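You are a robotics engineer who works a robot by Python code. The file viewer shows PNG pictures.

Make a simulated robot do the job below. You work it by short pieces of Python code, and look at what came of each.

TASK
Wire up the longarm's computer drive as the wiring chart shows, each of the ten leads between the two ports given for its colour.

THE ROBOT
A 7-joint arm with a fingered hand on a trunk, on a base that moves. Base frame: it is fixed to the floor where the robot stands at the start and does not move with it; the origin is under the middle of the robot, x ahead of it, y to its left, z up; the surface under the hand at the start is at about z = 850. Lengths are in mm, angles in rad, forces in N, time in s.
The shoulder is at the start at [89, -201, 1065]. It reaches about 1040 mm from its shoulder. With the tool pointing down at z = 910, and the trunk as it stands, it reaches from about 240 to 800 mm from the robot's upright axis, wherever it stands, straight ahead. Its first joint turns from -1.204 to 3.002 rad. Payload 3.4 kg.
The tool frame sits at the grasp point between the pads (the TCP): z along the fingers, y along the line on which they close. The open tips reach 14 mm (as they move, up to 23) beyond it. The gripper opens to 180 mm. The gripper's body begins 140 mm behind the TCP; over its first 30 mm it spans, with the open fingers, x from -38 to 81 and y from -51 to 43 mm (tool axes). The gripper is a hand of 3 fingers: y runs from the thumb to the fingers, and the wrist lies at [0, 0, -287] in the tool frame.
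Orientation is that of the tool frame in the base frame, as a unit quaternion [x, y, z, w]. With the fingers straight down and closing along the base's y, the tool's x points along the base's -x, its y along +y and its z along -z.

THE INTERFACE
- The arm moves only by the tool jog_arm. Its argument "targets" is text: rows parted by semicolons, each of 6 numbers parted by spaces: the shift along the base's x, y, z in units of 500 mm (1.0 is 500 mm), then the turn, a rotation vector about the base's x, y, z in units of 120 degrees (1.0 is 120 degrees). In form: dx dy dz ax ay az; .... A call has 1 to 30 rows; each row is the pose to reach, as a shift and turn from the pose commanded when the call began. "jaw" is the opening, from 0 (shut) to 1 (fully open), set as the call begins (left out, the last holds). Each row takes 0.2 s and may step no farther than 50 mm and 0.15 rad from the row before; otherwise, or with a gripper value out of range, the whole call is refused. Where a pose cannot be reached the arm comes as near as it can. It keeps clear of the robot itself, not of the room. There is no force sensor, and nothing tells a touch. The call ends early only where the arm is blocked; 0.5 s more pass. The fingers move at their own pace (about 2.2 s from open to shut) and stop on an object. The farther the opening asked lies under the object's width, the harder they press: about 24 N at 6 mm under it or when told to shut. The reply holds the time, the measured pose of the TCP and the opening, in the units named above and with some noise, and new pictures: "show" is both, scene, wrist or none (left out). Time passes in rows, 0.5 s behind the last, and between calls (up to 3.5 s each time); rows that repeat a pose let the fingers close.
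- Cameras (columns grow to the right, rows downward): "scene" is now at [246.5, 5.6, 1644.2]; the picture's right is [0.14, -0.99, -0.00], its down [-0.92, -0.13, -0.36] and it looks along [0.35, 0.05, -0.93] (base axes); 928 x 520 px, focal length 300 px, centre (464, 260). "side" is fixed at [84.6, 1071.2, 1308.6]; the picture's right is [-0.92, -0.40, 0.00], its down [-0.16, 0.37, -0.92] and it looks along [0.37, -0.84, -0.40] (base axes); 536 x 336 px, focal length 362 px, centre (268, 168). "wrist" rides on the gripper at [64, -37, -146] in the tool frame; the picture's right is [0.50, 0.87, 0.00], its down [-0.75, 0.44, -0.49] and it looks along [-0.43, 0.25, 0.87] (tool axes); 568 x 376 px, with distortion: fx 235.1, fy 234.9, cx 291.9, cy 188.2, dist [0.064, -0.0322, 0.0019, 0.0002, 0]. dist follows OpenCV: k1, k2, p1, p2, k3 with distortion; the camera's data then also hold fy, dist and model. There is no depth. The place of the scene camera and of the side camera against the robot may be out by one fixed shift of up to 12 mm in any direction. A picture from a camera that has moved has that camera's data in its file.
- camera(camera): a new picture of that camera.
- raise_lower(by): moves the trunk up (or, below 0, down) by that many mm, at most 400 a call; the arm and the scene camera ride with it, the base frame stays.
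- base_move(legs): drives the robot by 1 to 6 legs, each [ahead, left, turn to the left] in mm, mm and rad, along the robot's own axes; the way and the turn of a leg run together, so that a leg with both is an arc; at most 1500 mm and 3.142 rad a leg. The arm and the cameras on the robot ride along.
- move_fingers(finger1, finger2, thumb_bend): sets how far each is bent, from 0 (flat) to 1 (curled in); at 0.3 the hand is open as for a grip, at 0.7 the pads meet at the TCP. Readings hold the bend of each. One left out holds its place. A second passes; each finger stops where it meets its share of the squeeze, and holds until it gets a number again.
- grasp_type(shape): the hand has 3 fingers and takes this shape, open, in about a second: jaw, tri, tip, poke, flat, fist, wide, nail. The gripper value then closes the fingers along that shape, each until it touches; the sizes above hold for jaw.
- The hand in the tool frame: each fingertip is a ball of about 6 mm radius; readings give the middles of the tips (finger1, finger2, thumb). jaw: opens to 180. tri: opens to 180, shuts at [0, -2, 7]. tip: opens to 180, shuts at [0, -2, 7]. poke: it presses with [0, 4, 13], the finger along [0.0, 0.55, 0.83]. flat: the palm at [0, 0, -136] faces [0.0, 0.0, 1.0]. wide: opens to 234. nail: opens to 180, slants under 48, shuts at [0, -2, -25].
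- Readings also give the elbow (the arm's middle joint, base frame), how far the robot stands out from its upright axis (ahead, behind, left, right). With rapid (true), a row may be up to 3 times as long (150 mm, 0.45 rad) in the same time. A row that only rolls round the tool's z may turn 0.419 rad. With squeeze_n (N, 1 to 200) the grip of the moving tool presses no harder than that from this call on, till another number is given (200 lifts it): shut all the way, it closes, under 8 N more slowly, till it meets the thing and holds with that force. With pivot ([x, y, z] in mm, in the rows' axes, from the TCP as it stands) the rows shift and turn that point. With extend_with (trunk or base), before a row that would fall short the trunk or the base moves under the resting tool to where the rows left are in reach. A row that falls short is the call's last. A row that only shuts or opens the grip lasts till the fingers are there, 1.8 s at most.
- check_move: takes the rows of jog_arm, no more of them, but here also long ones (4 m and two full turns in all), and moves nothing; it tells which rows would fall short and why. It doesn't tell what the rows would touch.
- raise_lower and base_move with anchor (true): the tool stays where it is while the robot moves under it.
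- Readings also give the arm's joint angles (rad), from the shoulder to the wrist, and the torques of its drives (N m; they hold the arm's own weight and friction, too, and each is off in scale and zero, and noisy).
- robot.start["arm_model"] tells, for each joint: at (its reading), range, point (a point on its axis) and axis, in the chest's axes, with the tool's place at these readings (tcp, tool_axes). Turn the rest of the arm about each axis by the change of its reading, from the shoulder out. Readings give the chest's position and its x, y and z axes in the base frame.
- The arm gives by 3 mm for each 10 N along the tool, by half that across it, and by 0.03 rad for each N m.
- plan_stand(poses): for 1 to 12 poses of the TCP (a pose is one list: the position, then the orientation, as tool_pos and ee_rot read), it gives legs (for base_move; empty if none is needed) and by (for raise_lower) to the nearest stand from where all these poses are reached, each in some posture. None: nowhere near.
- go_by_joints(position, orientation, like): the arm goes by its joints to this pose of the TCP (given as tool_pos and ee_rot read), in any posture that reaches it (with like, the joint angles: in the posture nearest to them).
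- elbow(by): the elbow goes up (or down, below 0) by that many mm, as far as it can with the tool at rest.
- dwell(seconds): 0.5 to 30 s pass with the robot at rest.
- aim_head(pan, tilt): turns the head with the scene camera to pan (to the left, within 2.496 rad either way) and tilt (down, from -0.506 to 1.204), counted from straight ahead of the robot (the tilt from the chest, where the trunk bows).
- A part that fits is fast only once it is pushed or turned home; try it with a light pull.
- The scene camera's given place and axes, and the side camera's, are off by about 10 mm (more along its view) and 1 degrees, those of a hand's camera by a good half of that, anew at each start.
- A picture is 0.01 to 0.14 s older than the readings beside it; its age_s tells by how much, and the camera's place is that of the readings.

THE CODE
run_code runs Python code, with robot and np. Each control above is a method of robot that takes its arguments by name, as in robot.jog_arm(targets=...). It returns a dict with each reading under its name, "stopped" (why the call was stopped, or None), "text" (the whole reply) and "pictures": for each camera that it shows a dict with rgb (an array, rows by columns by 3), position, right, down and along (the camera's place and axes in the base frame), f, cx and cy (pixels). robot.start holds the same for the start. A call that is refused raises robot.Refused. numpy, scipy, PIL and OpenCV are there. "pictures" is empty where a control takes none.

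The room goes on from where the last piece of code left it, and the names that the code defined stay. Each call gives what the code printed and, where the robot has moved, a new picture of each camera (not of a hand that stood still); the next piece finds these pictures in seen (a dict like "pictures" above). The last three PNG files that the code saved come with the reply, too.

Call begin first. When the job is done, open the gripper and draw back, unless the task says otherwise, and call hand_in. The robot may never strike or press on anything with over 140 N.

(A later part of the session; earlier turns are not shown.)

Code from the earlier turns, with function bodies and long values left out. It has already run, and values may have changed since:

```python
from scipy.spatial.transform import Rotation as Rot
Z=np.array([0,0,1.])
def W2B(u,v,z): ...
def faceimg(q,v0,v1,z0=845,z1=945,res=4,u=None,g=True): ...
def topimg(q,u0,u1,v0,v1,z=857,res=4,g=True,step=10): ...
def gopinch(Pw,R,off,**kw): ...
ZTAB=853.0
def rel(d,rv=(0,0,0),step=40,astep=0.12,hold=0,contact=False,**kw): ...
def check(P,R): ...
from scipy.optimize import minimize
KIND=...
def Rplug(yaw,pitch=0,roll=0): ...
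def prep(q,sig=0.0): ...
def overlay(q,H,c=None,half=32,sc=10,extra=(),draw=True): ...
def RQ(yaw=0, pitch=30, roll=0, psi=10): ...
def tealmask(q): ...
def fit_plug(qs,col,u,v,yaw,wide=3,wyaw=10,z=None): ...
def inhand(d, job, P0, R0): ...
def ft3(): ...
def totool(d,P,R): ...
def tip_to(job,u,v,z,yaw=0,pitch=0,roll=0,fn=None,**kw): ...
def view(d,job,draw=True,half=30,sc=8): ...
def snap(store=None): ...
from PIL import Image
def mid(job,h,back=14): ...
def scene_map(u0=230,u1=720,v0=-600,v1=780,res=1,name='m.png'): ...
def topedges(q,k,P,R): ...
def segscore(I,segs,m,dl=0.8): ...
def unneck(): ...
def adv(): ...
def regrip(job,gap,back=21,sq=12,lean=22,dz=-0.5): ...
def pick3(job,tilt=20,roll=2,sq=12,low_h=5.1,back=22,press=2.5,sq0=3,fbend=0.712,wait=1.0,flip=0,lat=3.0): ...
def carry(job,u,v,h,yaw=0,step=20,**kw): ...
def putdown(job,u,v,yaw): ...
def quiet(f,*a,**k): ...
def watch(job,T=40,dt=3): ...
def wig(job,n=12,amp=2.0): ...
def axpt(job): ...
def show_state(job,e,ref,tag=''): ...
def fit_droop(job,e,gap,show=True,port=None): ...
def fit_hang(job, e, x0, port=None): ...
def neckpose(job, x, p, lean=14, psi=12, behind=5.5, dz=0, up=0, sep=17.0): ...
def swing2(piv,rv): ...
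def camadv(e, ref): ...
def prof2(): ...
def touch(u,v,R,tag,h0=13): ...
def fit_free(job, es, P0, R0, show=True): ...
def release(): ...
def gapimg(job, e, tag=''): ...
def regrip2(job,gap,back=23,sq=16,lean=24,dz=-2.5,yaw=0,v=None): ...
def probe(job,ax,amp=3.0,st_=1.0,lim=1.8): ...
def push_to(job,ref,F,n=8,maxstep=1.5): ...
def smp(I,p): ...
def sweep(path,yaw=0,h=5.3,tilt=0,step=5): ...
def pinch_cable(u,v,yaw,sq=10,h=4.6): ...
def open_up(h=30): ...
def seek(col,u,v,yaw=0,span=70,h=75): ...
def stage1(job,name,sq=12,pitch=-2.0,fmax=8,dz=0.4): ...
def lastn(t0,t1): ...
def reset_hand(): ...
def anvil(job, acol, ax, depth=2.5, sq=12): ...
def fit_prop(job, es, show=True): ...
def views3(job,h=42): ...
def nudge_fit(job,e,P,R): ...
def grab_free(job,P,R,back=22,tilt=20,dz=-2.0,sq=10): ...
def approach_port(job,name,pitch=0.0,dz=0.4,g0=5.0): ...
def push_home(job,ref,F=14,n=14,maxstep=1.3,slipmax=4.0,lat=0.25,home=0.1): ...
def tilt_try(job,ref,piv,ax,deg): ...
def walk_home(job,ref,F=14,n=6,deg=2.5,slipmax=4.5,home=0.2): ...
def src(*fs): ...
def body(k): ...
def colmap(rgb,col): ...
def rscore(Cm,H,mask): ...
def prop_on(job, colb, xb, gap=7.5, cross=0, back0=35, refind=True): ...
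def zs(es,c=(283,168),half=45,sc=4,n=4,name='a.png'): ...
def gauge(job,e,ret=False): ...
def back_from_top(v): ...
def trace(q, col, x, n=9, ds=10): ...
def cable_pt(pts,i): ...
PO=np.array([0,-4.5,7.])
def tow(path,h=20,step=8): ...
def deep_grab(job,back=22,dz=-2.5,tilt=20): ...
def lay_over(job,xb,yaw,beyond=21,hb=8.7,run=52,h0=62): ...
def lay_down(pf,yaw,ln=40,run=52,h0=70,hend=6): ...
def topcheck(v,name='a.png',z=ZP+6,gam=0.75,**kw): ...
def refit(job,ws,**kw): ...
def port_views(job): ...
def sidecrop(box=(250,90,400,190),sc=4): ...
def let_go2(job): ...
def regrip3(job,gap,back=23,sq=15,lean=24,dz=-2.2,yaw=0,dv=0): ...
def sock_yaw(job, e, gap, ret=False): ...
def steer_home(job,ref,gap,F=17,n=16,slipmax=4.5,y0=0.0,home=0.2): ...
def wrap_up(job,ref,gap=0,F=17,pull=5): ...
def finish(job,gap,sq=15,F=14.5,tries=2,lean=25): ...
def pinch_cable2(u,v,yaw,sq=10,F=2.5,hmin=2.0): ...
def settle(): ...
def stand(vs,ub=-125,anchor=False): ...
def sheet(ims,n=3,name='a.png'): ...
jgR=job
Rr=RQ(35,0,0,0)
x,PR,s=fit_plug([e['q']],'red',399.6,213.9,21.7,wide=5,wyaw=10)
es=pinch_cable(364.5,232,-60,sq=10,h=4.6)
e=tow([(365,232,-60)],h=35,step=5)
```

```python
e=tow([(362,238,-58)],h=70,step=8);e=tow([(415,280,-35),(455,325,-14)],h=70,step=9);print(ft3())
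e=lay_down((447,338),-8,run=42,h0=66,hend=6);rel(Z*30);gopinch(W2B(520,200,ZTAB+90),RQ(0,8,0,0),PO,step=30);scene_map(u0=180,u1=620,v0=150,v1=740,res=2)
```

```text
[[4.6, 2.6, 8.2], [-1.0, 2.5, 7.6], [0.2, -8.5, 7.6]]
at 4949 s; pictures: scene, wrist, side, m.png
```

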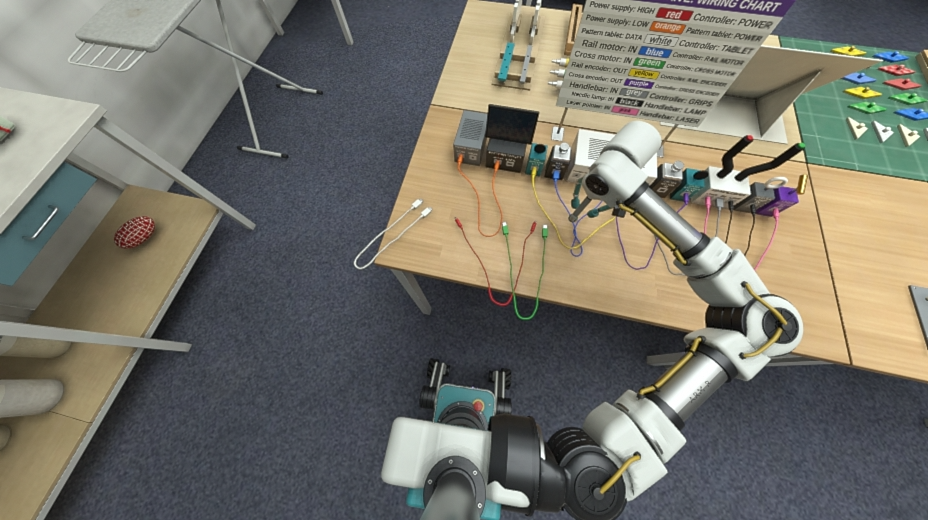

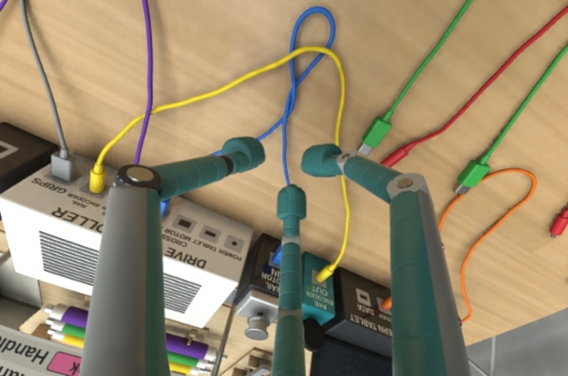

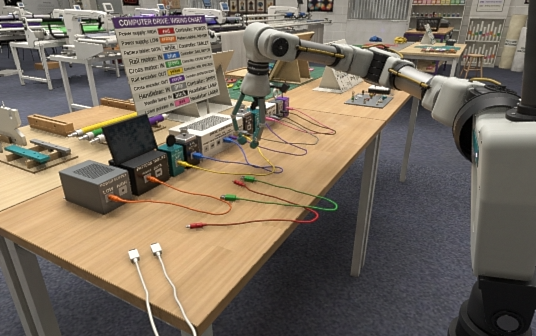

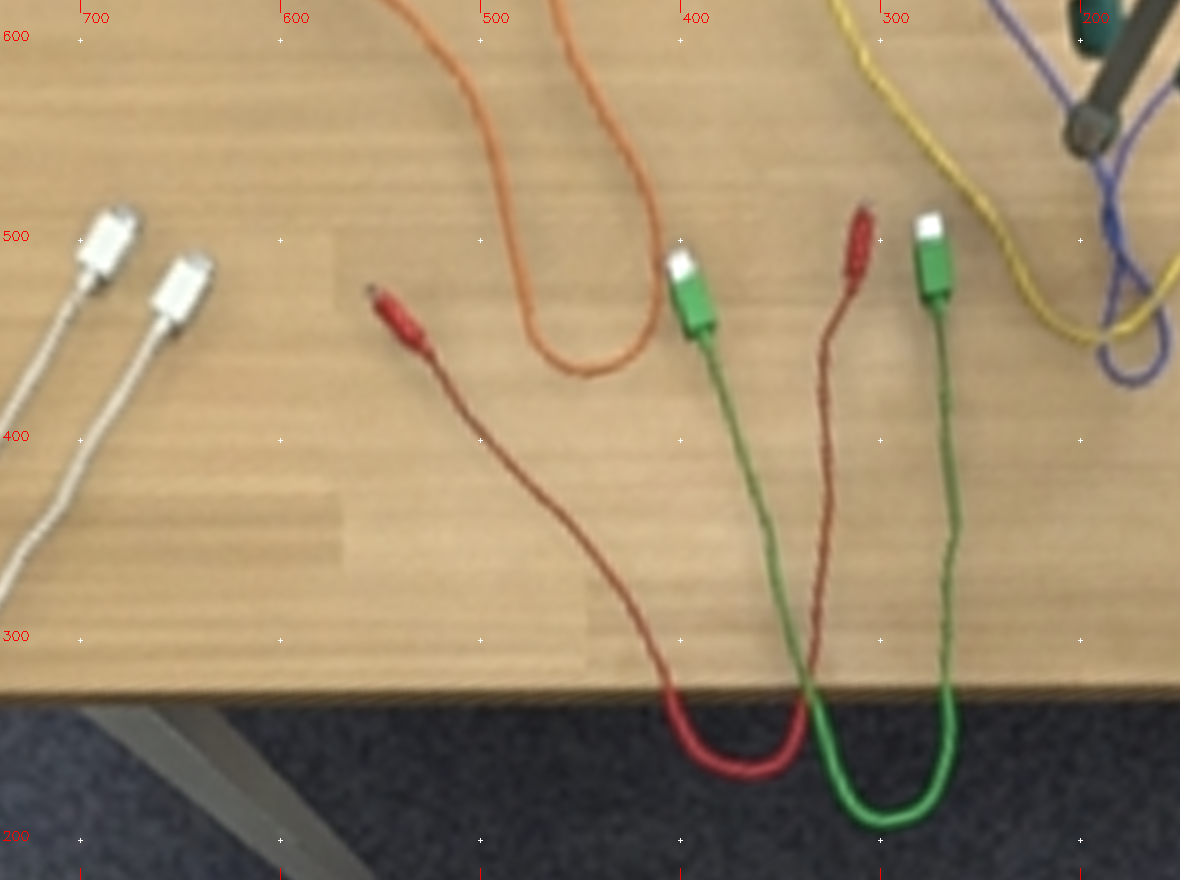

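```python
job=jgR;job['x']=np.array([481,277,5.])
ds=pick3(job,tilt=20,roll=0,sq=16,back=20.5,press=1.0,sq0=3,low_h=5.1,fbend=0.708);job['ty']=ft3()[2][1]
es=[]
for u,v,h,y in((505,270,35,0),(500,200,38,-20),(465,130,35,-40),(425,70,30,-50)):
    es.append(carry(job,u,v,h,yaw=y,step=9))
sheet([view(x,job) for x in (ds[0],ds[-1],es[-1])],3)
```

```text
preset [[6.2, 4.2, 6.9], [-5.5, 3.8, 6.6], [0.0, -27.0, 6.8]]
fit [480.9  276.16   6.66] 0.58
fit [480.57 276.45   6.89] 0.55
fit [480.99 275.86   7.1 ] 0.56
shut [[3.8, 2.0, 7.7], [-5.0, 2.5, 8.6], [0.2, -24.7, 6.8]] 13.6
hand fit: shift [-0.1  -0.13  0.09] yaw,pitch,roll [-0.63 -0.07  0.07] score 8.95 0.47
[[-24.1, 12.6, -1.7], [-15.5, 13.2, 0.5], [-20.9, -14.1, 0.4]]
pressed [[3.8, 2.0, 7.7], [-5.0, 2.5, 8.6], [0.2, -24.7, 6.8]] [-0.26 -0.06  1.55] [-0.06  0.11  1.  ]
squeezed [[2.4, 1.2, 7.0], [-3.9, 2.7, 7.8], [0.9, -22.1, 6.1]] [ 1.4  -0.25  0.4 ] [0.37 1.36 0.99]
lifted [[2.4, 1.2, 7.0], [-3.9, 2.7, 7.8], [0.9, -22.1, 6.1]] [0.48 1.24 0.98]
hand fit: shift [ 0.62  0.95 -0.  ] yaw,pitch,roll [-0.35 -0.09  3.59] score 9.29 0.49
in hand [-19.94  -9.97  13.98] [-0.94 -0.01  0.35] tips on plug [[-23.5, 10.8, -1.9], [-17.3, 12.5, -0.5], [-22.1, -12.3, 1.0]]
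at [505. 270. 888.] held 0.41 [-0.02  0.43  0.96]
at [500. 200. 891.] held 0.42 [0.05 0.59 0.95]
at [465. 130. 888.] held 0.48 [0.11 0.33 0.95]
at [425.  70. 883.] held 0.49 [0.13 0.26 0.97]
at 4972 s; pictures: scene, wrist, side, a.png
```

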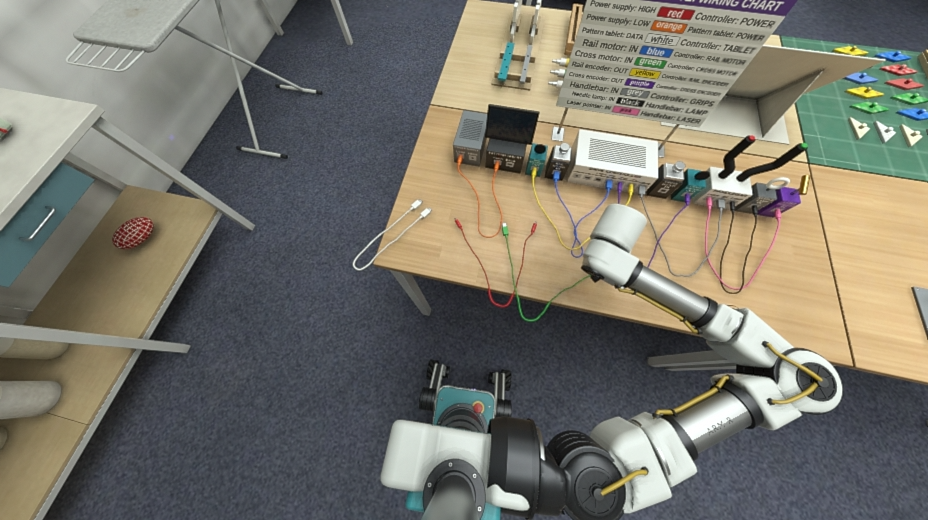

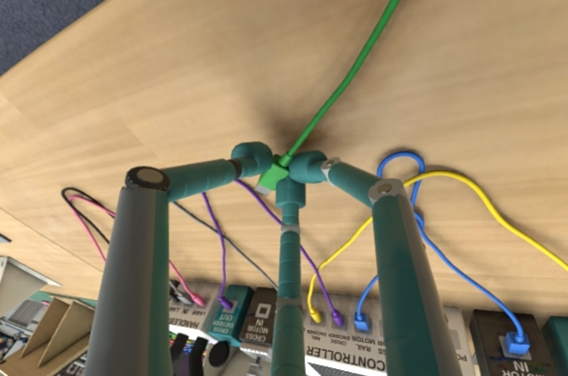

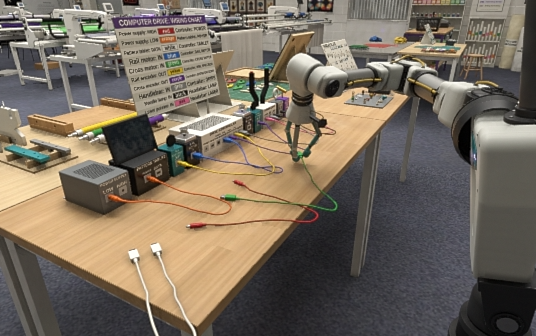

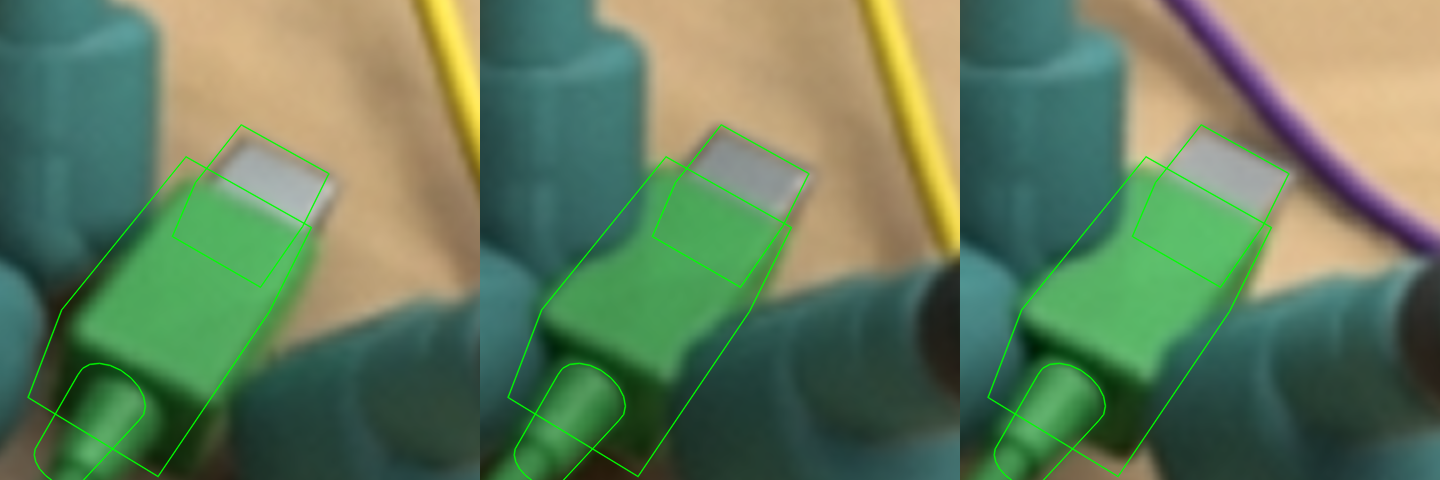

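```python
putdown(job,408,88,-50);jgR=job;rel(Z*30)
gopinch(W2B(440,260,ZTAB+80),RQ(-10,8,0,0),PO,step=30)
job=dict(col='green',k=KIND['rj'],x=np.array([466,394,14.]))
gopinch(mid(job,50,14),RQ(14,10,0,0),np.array([-3,-6,7.]),step=30);e=snap()
x,PR,s=fit_plug([e['q']],'green',*job['x'],wide=10,wyaw=15);print(np.round(x,1),s);job['x']=x
Image.fromarray(topimg(e['q'],400,520,320,460,z=857,res=6)).save('a.png')
```

```text
fit [406.61  87.55 -50.28] 0.6
[464.5 395.4  19.6] 0.6903983528445785
at 4983 s; pictures: scene, wrist, side, a.png
```

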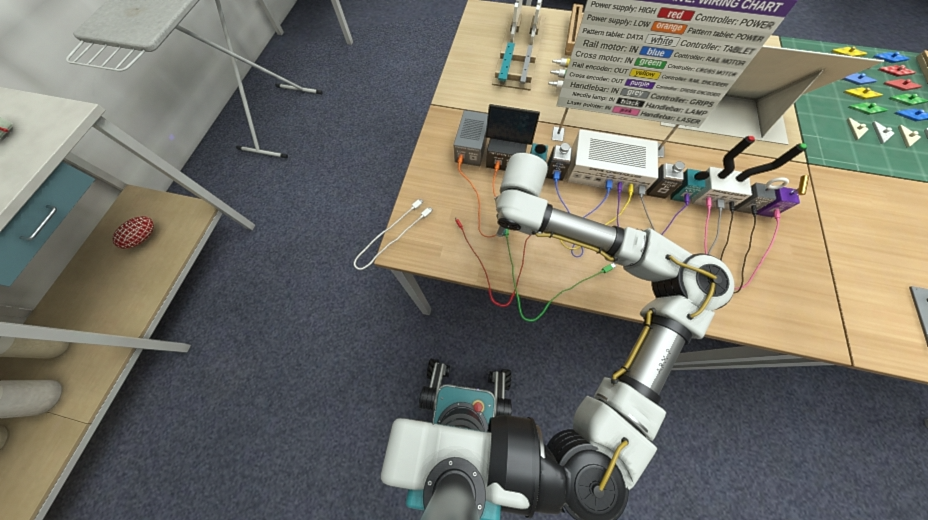

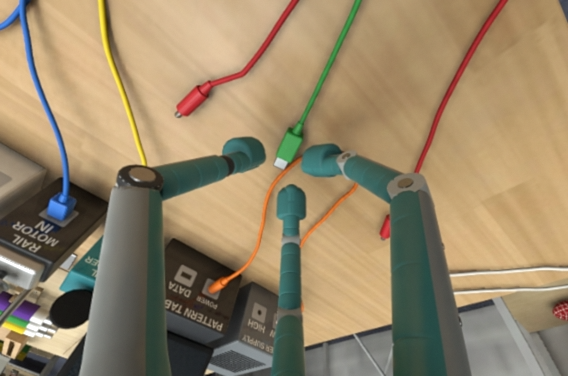

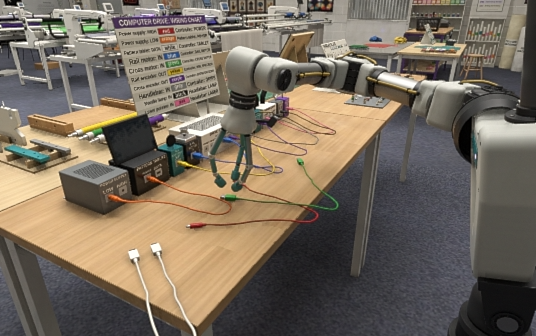

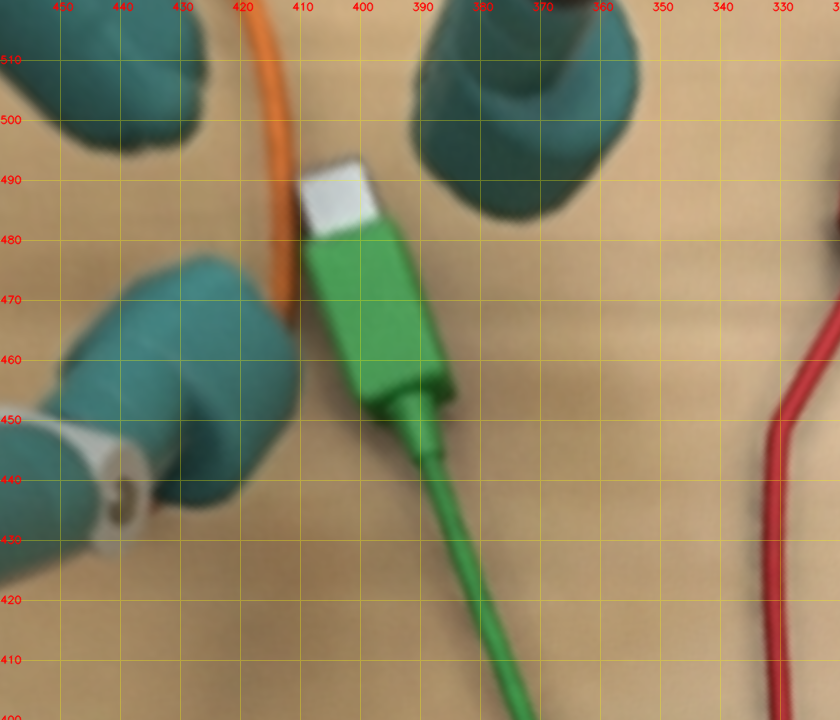

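```python
ds=pick3(job,tilt=20,roll=0,sq=16,back=22,press=1.0,sq0=3,low_h=5.3,fbend=0.712);job['ty']=ft3()[2][1]
e=carry(job,488,400,45,yaw=18,step=8)
sheet([view(x,job) for x in (ds[0],ds[1],ds[-1],e)],4)
```

```text
preset [[4.9, 1.6, 6.7], [-5.0, 1.9, 5.8], [0.1, -26.5, 7.0]]
fit [463.58 395.6   20.07] 0.56
fit [463.08 395.97  19.23] 0.59
fit [463.27 395.41  19.01] 0.5
shut [[5.2, 2.3, 7.3], [-4.8, 2.1, 8.3], [0.6, -22.0, 6.7]] 15.9
hand fit: shift [-0.19  0.14  0.02] yaw,pitch,roll [-0.29 -0.16 -0.03] score 9.77 0.50
[[-27.0, 12.6, -1.9], [-17.2, 12.5, 0.6], [-22.5, -11.7, 0.3]]
pressed [[4.2, 2.7, 6.6], [-4.8, 2.1, 8.3], [0.6, -22.0, 6.7]] [0.92 0.12 2.44] [-0.38  0.82  1.  ]
squeezed [[3.2, 2.1, 6.1], [-4.0, 2.1, 7.0], [0.0, -21.8, 6.7]] [ 0.52 -1.36  1.39] [0.14 1.32 0.99]
lifted [[3.2, 2.1, 6.1], [-4.0, 2.1, 7.0], [-0.4, -21.0, 6.6]] [0.31 1.24 0.98]
hand fit: shift [ 0.64  0.89 -0.01] yaw,pitch,roll [0.15 0.01 2.32] score 9.42 0.45
in hand [-21.1   -9.79  14.37] [-0.94 -0.01  0.34] tips on plug [[-25.8, 11.5, -1.1], [-18.8, 11.7, 0.6], [-22.0, -11.5, 0.6]]
at [488. 400. 898.] held 0.44 [-0.02  0.67  0.96]
at 4999 s; pictures: scene, wrist, side, a.png
```

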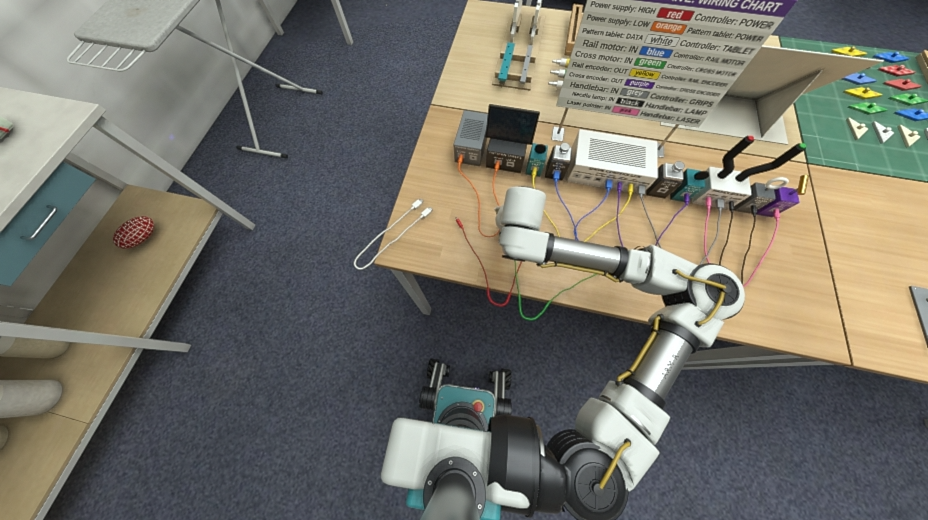

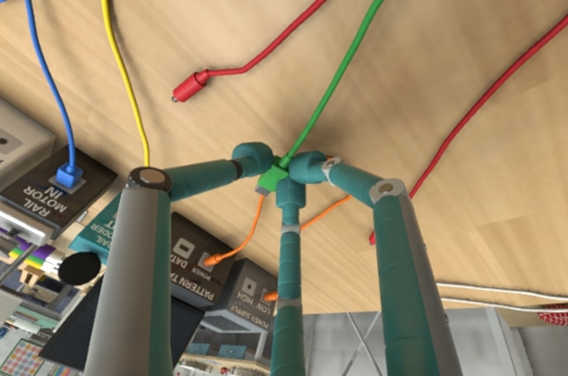

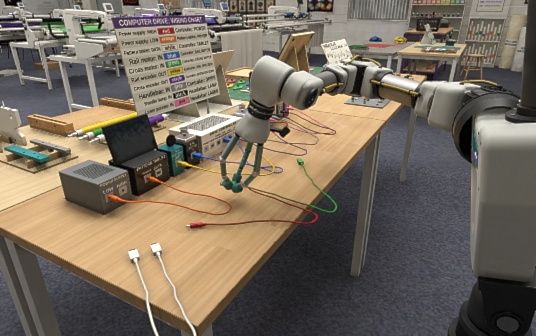

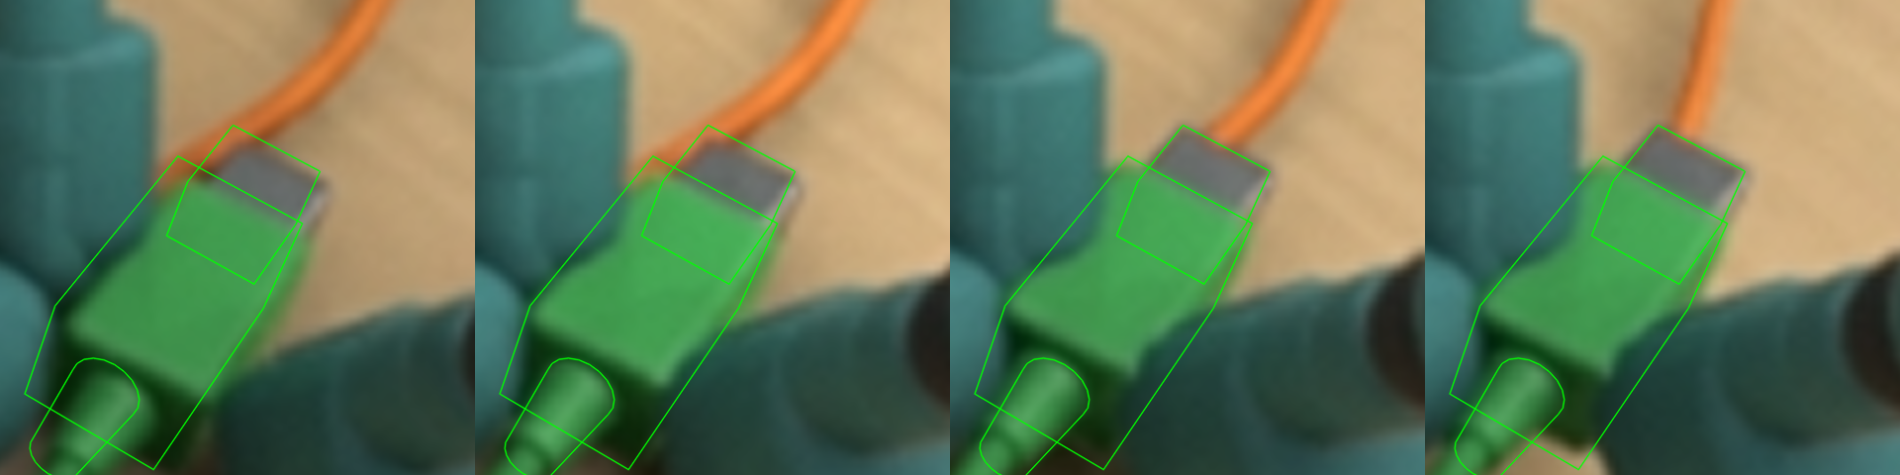

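```python
e=carry(job,480,385,95,yaw=15,step=10);e=carry(job,490,270,95,yaw=0,step=10);e=carry(job,500,268,40,yaw=0,step=10)
putdown(job,476,268,2);jgL=job;rel(Z*30)
gopinch(W2B(440,130,ZTAB+80),RQ(-30,8,0,0),PO,step=30);stand(20)
job=jgR;gopinch(mid(job,55,14),RQ(-50,10,0,0),np.array([-3,-6,7.]),step=30);e=snap()
x,PR,s=fit_plug([e['q']],'green',*job['x'],wide=25,wyaw=25);print(np.round(x,1),s);job['x']=x
Image.fromarray(topimg(e['q'],340,480,20,160,z=859,res=5)).save('a.png');scene_map(u0=180,u1=700,v0=-150,v1=600,res=1.6)
```

```text
at [480. 385. 948.] held 0.46 [-0.05  1.04  0.94]
at [490. 270. 948.] held 0.42 [0.13 0.88 0.94]
at [500. 268. 893.] held 0.44 [0.11 0.66 0.96]
fit [505.32 275.82 -15.51] 0.51
base at [-99.2, 226.9, -0.01] tool [480. -47. 939.]
[407.8  87.7 -50. ] 0.6210568884473217
at 5027 s; pictures: scene, wrist, side, a.png, m.png
```

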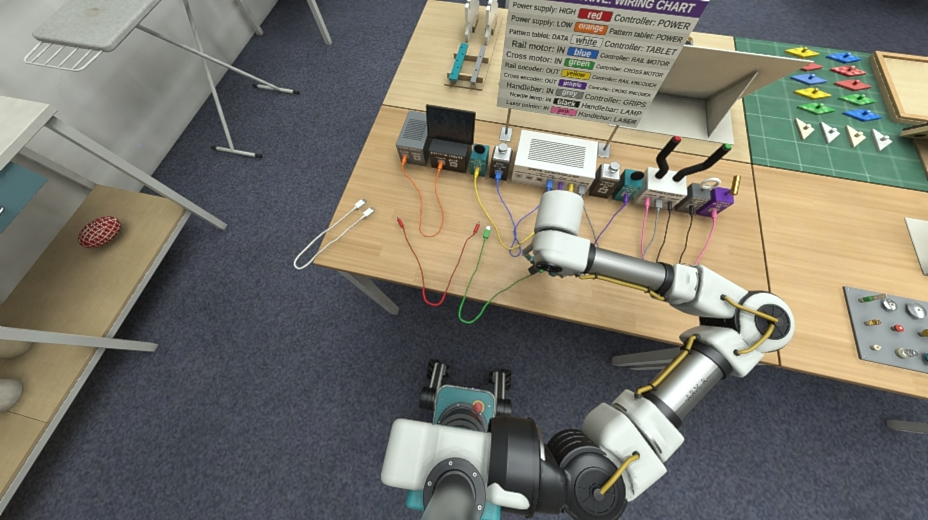

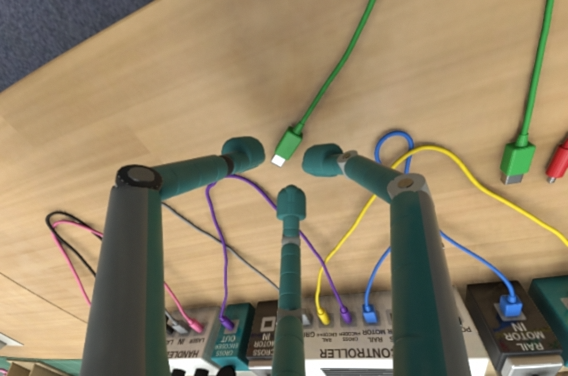

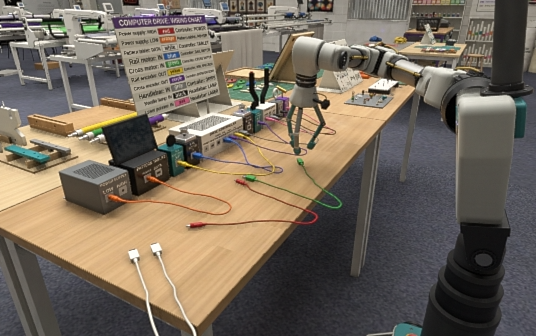

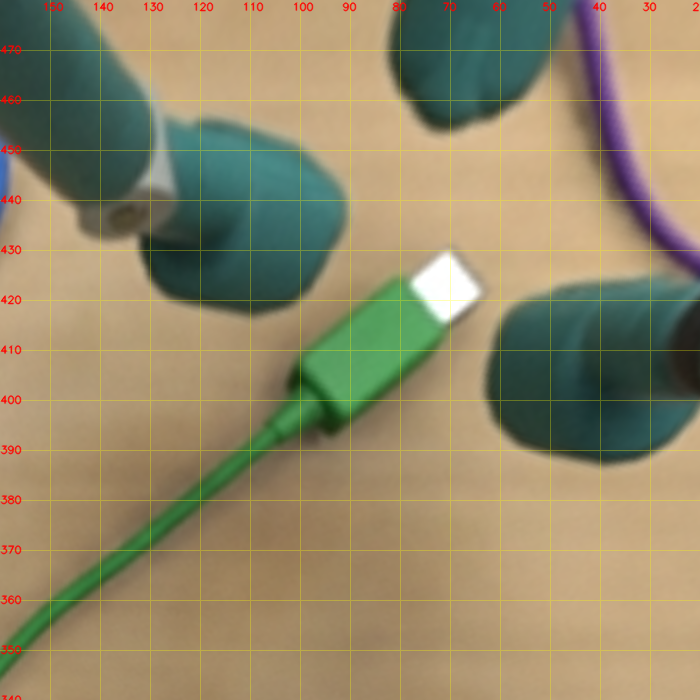

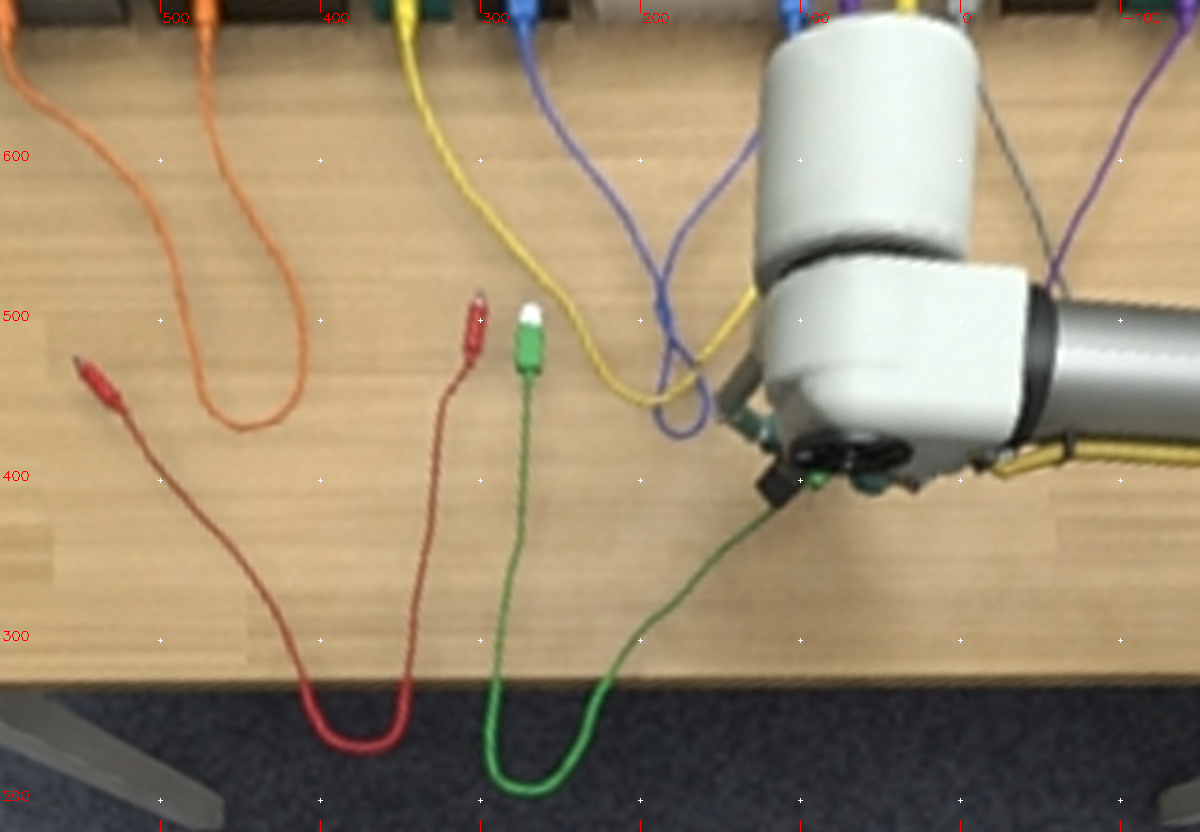

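```python
ds=pick3(job,tilt=20,roll=0,sq=18,back=20.5,press=1.0,sq0=3,low_h=5.1,fbend=0.708);job['ty']=ft3()[2][1]
es=[]
for u,v,h,y in((450,45,50,-48),(520,-20,60,-35),(590,-50,60,-15),(635,-52,45,0)):
    es.append(carry(job,u,v,h,yaw=y,step=9))
sheet([view(x,job) for x in (ds[0],ds[-1],es[-1])],3);scene_map(u0=180,u1=700,v0=-150,v1=600,res=1.6)
```

```text
preset [[5.9, 2.1, 7.5], [-6.2, 3.3, 6.7], [-0.6, -26.5, 6.7]]
fit [407.15  87.76 -50.21] 0.52
fit [407.18  88.07 -50.4 ] 0.53
fit [407.67  87.59 -51.05] 0.53
shut [[4.2, 2.3, 7.5], [-4.5, 1.8, 8.0], [0.2, -23.0, 6.7]] 14.7
hand fit: shift [-0.29 -0.38  0.02] yaw,pitch,roll [0.06 0.05 0.  ] score 8.94 0.46
[[-24.9, 12.4, -1.5], [-16.5, 12.0, 1.0], [-21.1, -12.9, 0.6]]
pressed [[4.2, 2.1, 7.2], [-4.5, 1.8, 8.0], [0.2, -23.0, 6.7]] [0.08 0.51 2.37] [-0.15  0.26  1.  ]
squeezed [[3.2, 1.7, 6.7], [-4.6, 2.7, 7.1], [-0.2, -22.2, 6.3]] [-1.05 -0.15  1.16] [0.34 1.07 0.99]
lifted [[3.2, 1.7, 6.7], [-4.6, 1.7, 7.8], [-0.2, -21.1, 6.0]] [0.49 1.06 0.98]
hand fit: shift [0.73 0.78 0.01] yaw,pitch,roll [-0.67  0.2   1.99] score 9.04 0.45
in hand [-19.98  -9.66  14.1 ] [-0.94 -0.02  0.34] tips on plug [[-24.6, 10.7, -1.2], [-16.9, 11.0, 0.3], [-21.1, -11.9, 1.3]]
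at [450.  45. 903.] held 0.46 [-0.02  0.69  0.96]
at [520. -20. 913.] held 0.44 [0.06 0.65 0.94]
at [590. -50. 913.] held 0.41 [-0.03  0.83  0.94]
at [635. -52. 898.] held 0.41 [-0.05  0.53  0.94]
at 5050 s; pictures: scene, wrist, side, a.png, m.png
```

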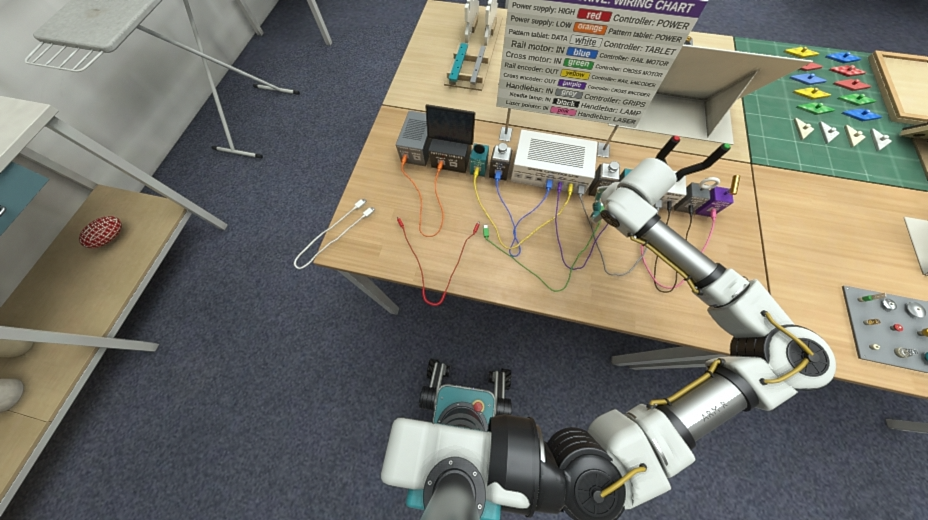

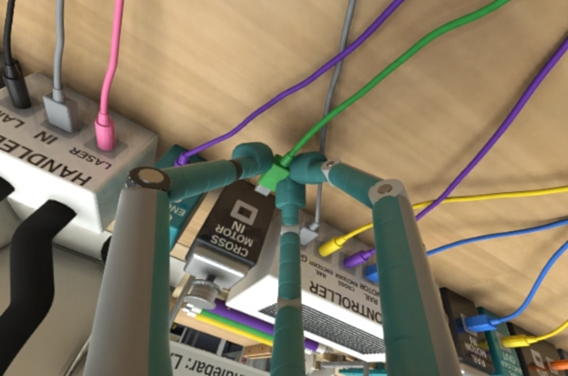

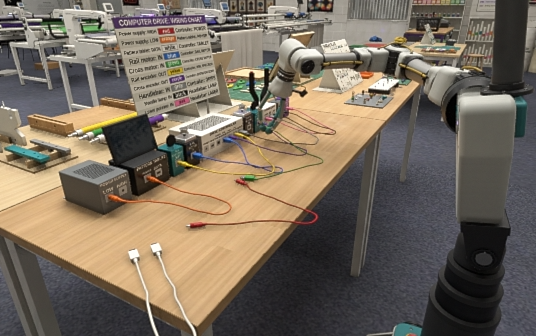

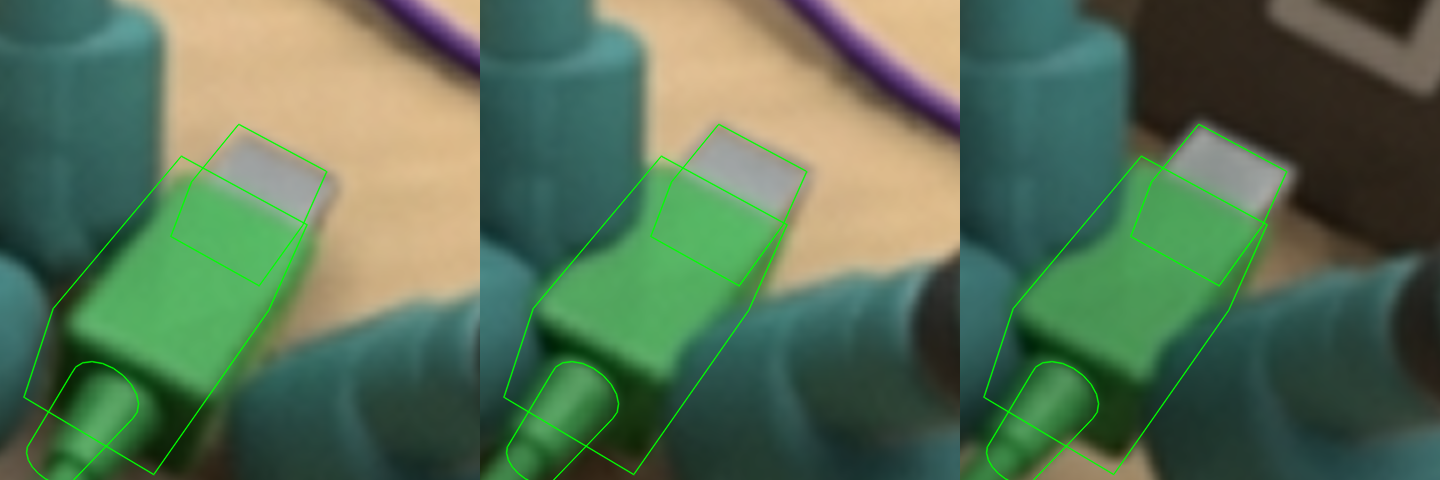

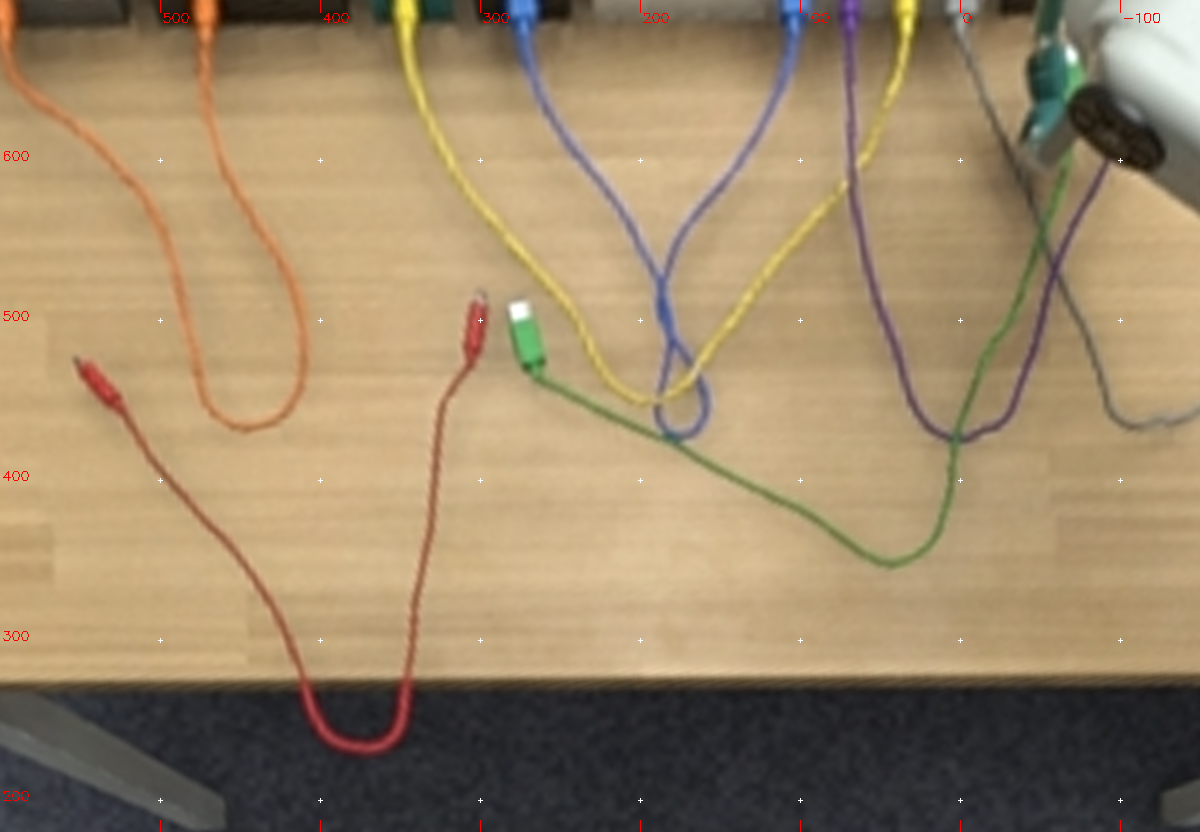

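```python
e=snap();refit(job,[e['w'],snap()['w']],spitch=1.5,sroll=2.0);job['ref0']=e
ref=approach_port(job,'cmotIN',pitch=-0.5,dz=0.2,g0=5);print(ft3(),job['port']);sheet([view(ref,job),faceimg(ref['q'],-110,10,860,935,res=6)],2)
```

```text
hand fit: shift [0.1  0.18 0.07] yaw,pitch,roll [-0.88  0.54  0.09] score 9.89 0.47
in hand [-20.17  -9.79  13.92] [-0.94 -0.04  0.33] tips on plug [[-24.9, 10.5, -1.3], [-18.1, 10.5, 0.0], [-21.0, -12.1, 1.3]]
at [646. -52. 892.] held 0.45 [ 0.01 -0.11  1.  ]
18 hole [-51.46 891.59   0.97]
11 hole [-51.07 892.6    0.97]
hand fit: shift [ 0.   -0.09  0.04] yaw,pitch,roll [ 0.3  -0.14  2.16] score 9.12 0.47
in hand [-20.1   -9.71  14.03] [-0.94 -0.03  0.33] tips on plug [[-24.8, 10.5, -1.6], [-18.0, 10.5, -0.3], [-21.0, -12.0, 1.9]]
[[3.2, 1.7, 6.7], [-3.6, 1.4, 7.7], [-0.2, -21.1, 6.0]] (np.float64(-51.2624077685674), np.float64(892.0971959064403))
at 5057 s; pictures: scene, wrist, side, a.png
```

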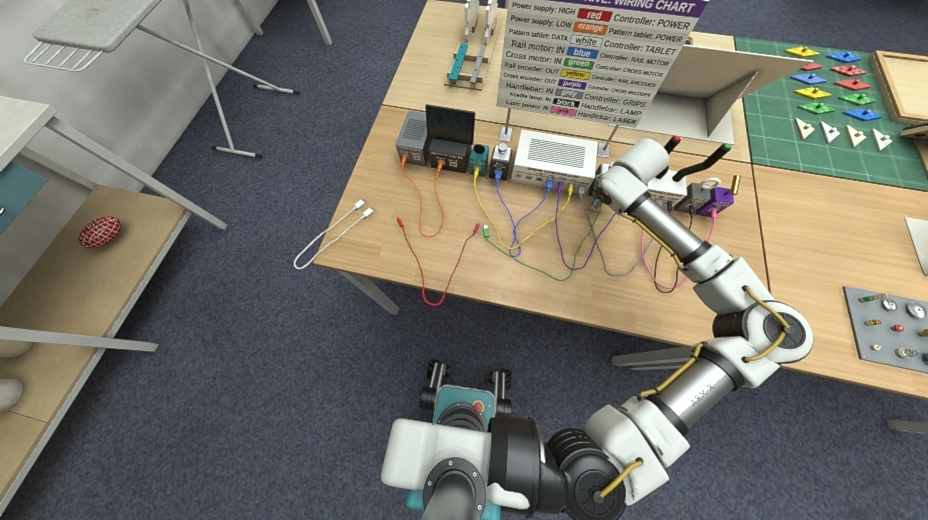

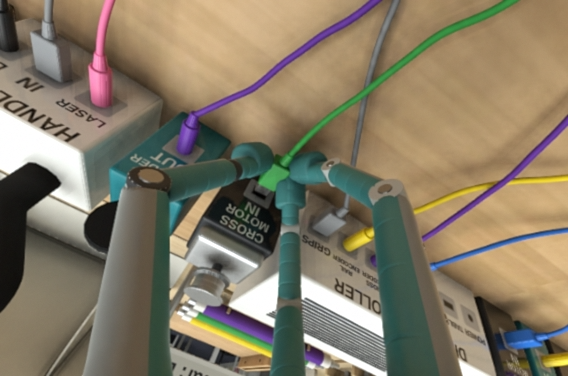

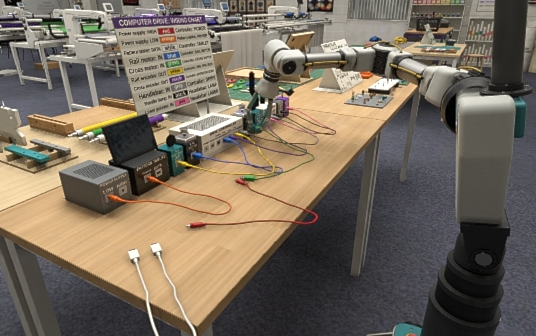

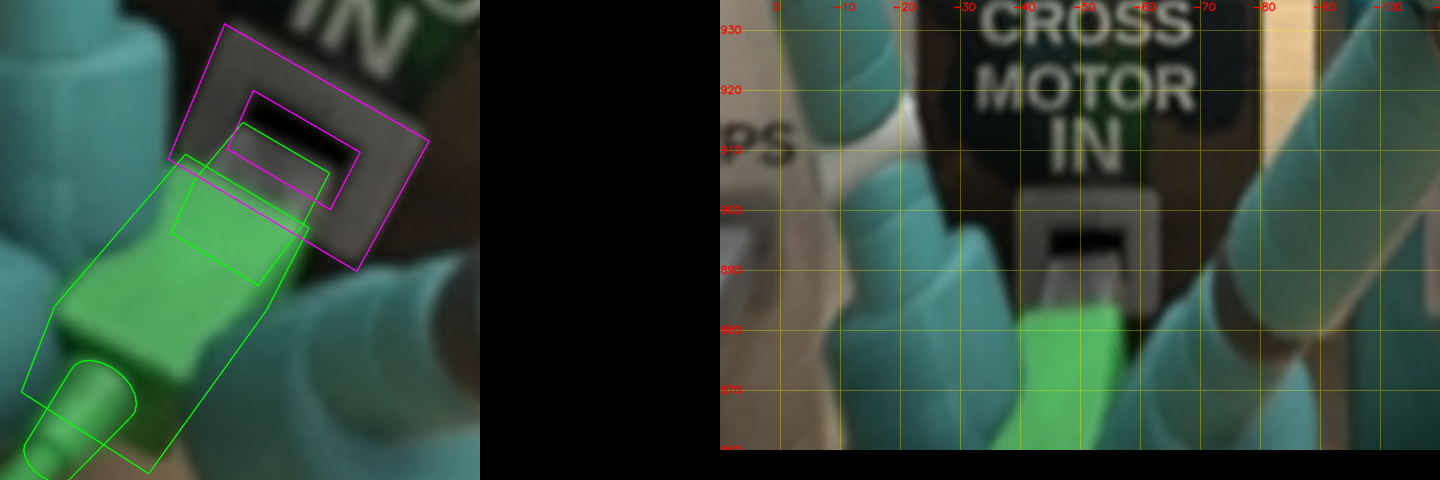

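```python
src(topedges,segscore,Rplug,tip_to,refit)
def edge_pose(job,es,show=True):
    # world yaw / roll / pitch of the held flat plug from the edges of its upper face
    k=job['k'];D=[(e['q'],prep(e['q']),tealmask(e['q']))+tuple(inhand(e,job,job['Pin'],job['Rin'])) for e in es] if False else None
    return D
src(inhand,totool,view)
```

```text
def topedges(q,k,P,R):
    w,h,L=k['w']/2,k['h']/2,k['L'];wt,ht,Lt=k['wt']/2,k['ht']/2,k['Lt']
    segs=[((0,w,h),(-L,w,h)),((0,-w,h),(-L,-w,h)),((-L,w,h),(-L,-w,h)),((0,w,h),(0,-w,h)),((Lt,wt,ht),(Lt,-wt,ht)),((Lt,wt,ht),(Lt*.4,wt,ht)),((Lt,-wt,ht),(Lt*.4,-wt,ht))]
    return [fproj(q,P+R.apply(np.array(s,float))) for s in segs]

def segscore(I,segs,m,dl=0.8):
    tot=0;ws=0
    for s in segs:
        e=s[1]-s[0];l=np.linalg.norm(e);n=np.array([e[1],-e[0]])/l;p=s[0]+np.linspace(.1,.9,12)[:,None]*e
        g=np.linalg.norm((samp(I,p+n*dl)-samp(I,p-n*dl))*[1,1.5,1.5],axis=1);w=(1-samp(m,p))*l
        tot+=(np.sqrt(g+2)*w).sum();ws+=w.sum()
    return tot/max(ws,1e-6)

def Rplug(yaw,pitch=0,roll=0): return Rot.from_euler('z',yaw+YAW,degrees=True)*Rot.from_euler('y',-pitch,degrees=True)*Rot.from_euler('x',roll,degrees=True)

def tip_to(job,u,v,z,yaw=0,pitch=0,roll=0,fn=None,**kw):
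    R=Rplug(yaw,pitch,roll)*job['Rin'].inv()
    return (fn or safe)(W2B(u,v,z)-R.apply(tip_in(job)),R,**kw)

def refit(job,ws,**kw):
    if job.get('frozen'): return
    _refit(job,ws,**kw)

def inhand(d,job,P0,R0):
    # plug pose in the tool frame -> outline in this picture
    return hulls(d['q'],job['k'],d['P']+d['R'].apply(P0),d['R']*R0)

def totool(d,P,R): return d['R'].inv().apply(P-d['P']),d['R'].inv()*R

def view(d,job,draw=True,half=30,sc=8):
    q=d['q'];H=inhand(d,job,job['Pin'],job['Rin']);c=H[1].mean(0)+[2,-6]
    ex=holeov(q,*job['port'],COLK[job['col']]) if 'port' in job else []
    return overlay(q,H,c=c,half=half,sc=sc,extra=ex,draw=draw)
at 5057 s; pictures: none, as the robot has not moved
```

```python
def avgsnap(n=4):
    es=[snap() for i in range(n)];e=dict(es[-1]);q=dict(e['q']);q['rgb']=np.mean([x['q']['rgb'].astype(float) for x in es],0).astype(np.uint8);e['q']=q;return e
def edge_pose(job,e,apply=False):
    k=job['k'];q=e['q'];I=prep(q);m=tealmask(q);P0=e['P']+e['R'].apply(job['Pin']);R0=e['R']*job['Rin']
    PR=lambda x:(P0+R0.apply([x[0],x[1],0]),R0*Rot.from_euler('zxy',[x[2]*2,x[3]*2,-x[4]*2],degrees=True))
    f=lambda x:-segscore(I,topedges(q,k,*PR(x)),m)+0.02*x[4]**2
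    best=min((minimize(f,x0,method='Nelder-Mead',options=dict(initial_simplex=x0+np.vstack([np.zeros(5),np.eye(5)*.5]),xatol=.02,fatol=1e-4)) for x0 in [np.array([0,0,a,b,0.]) for a in(-.7,.7) for b in(-1.5,0,1.5)]),key=lambda r:r.fun)
    x=best.x;P,R=PR(x);print('edges: shift',np.round(x[:2],2),'yaw %.1f roll %.1f pitch %.1f score %.2f (was %.2f)'%(x[2]*2,x[3]*2,x[4]*2,-best.fun,-f(np.zeros(5))))
    if apply: job['Pin'],job['Rin']=totool(e,P,R)
    return overlay(q,[np.array(s_) for s_ in topedges(q,k,P,R)],c=(274,176),half=28,sc=12),overlay(q,[],c=(274,176),half=28,sc=12)
e=avgsnap();sheet(list(edge_pose(job,e))+list(edge_pose(job,job['ref0']))[:1],3)
```

```text
edges: shift [ 0.13 -0.56] yaw -0.0 roll -2.0 pitch 0.5 score 5.13 (was 5.02)
edges: shift [ 0.06 -0.33] yaw 0.2 roll -1.8 pitch 0.6 score 5.79 (was 5.73)
at 5058 s; pictures: scene, wrist, side, a.png
```

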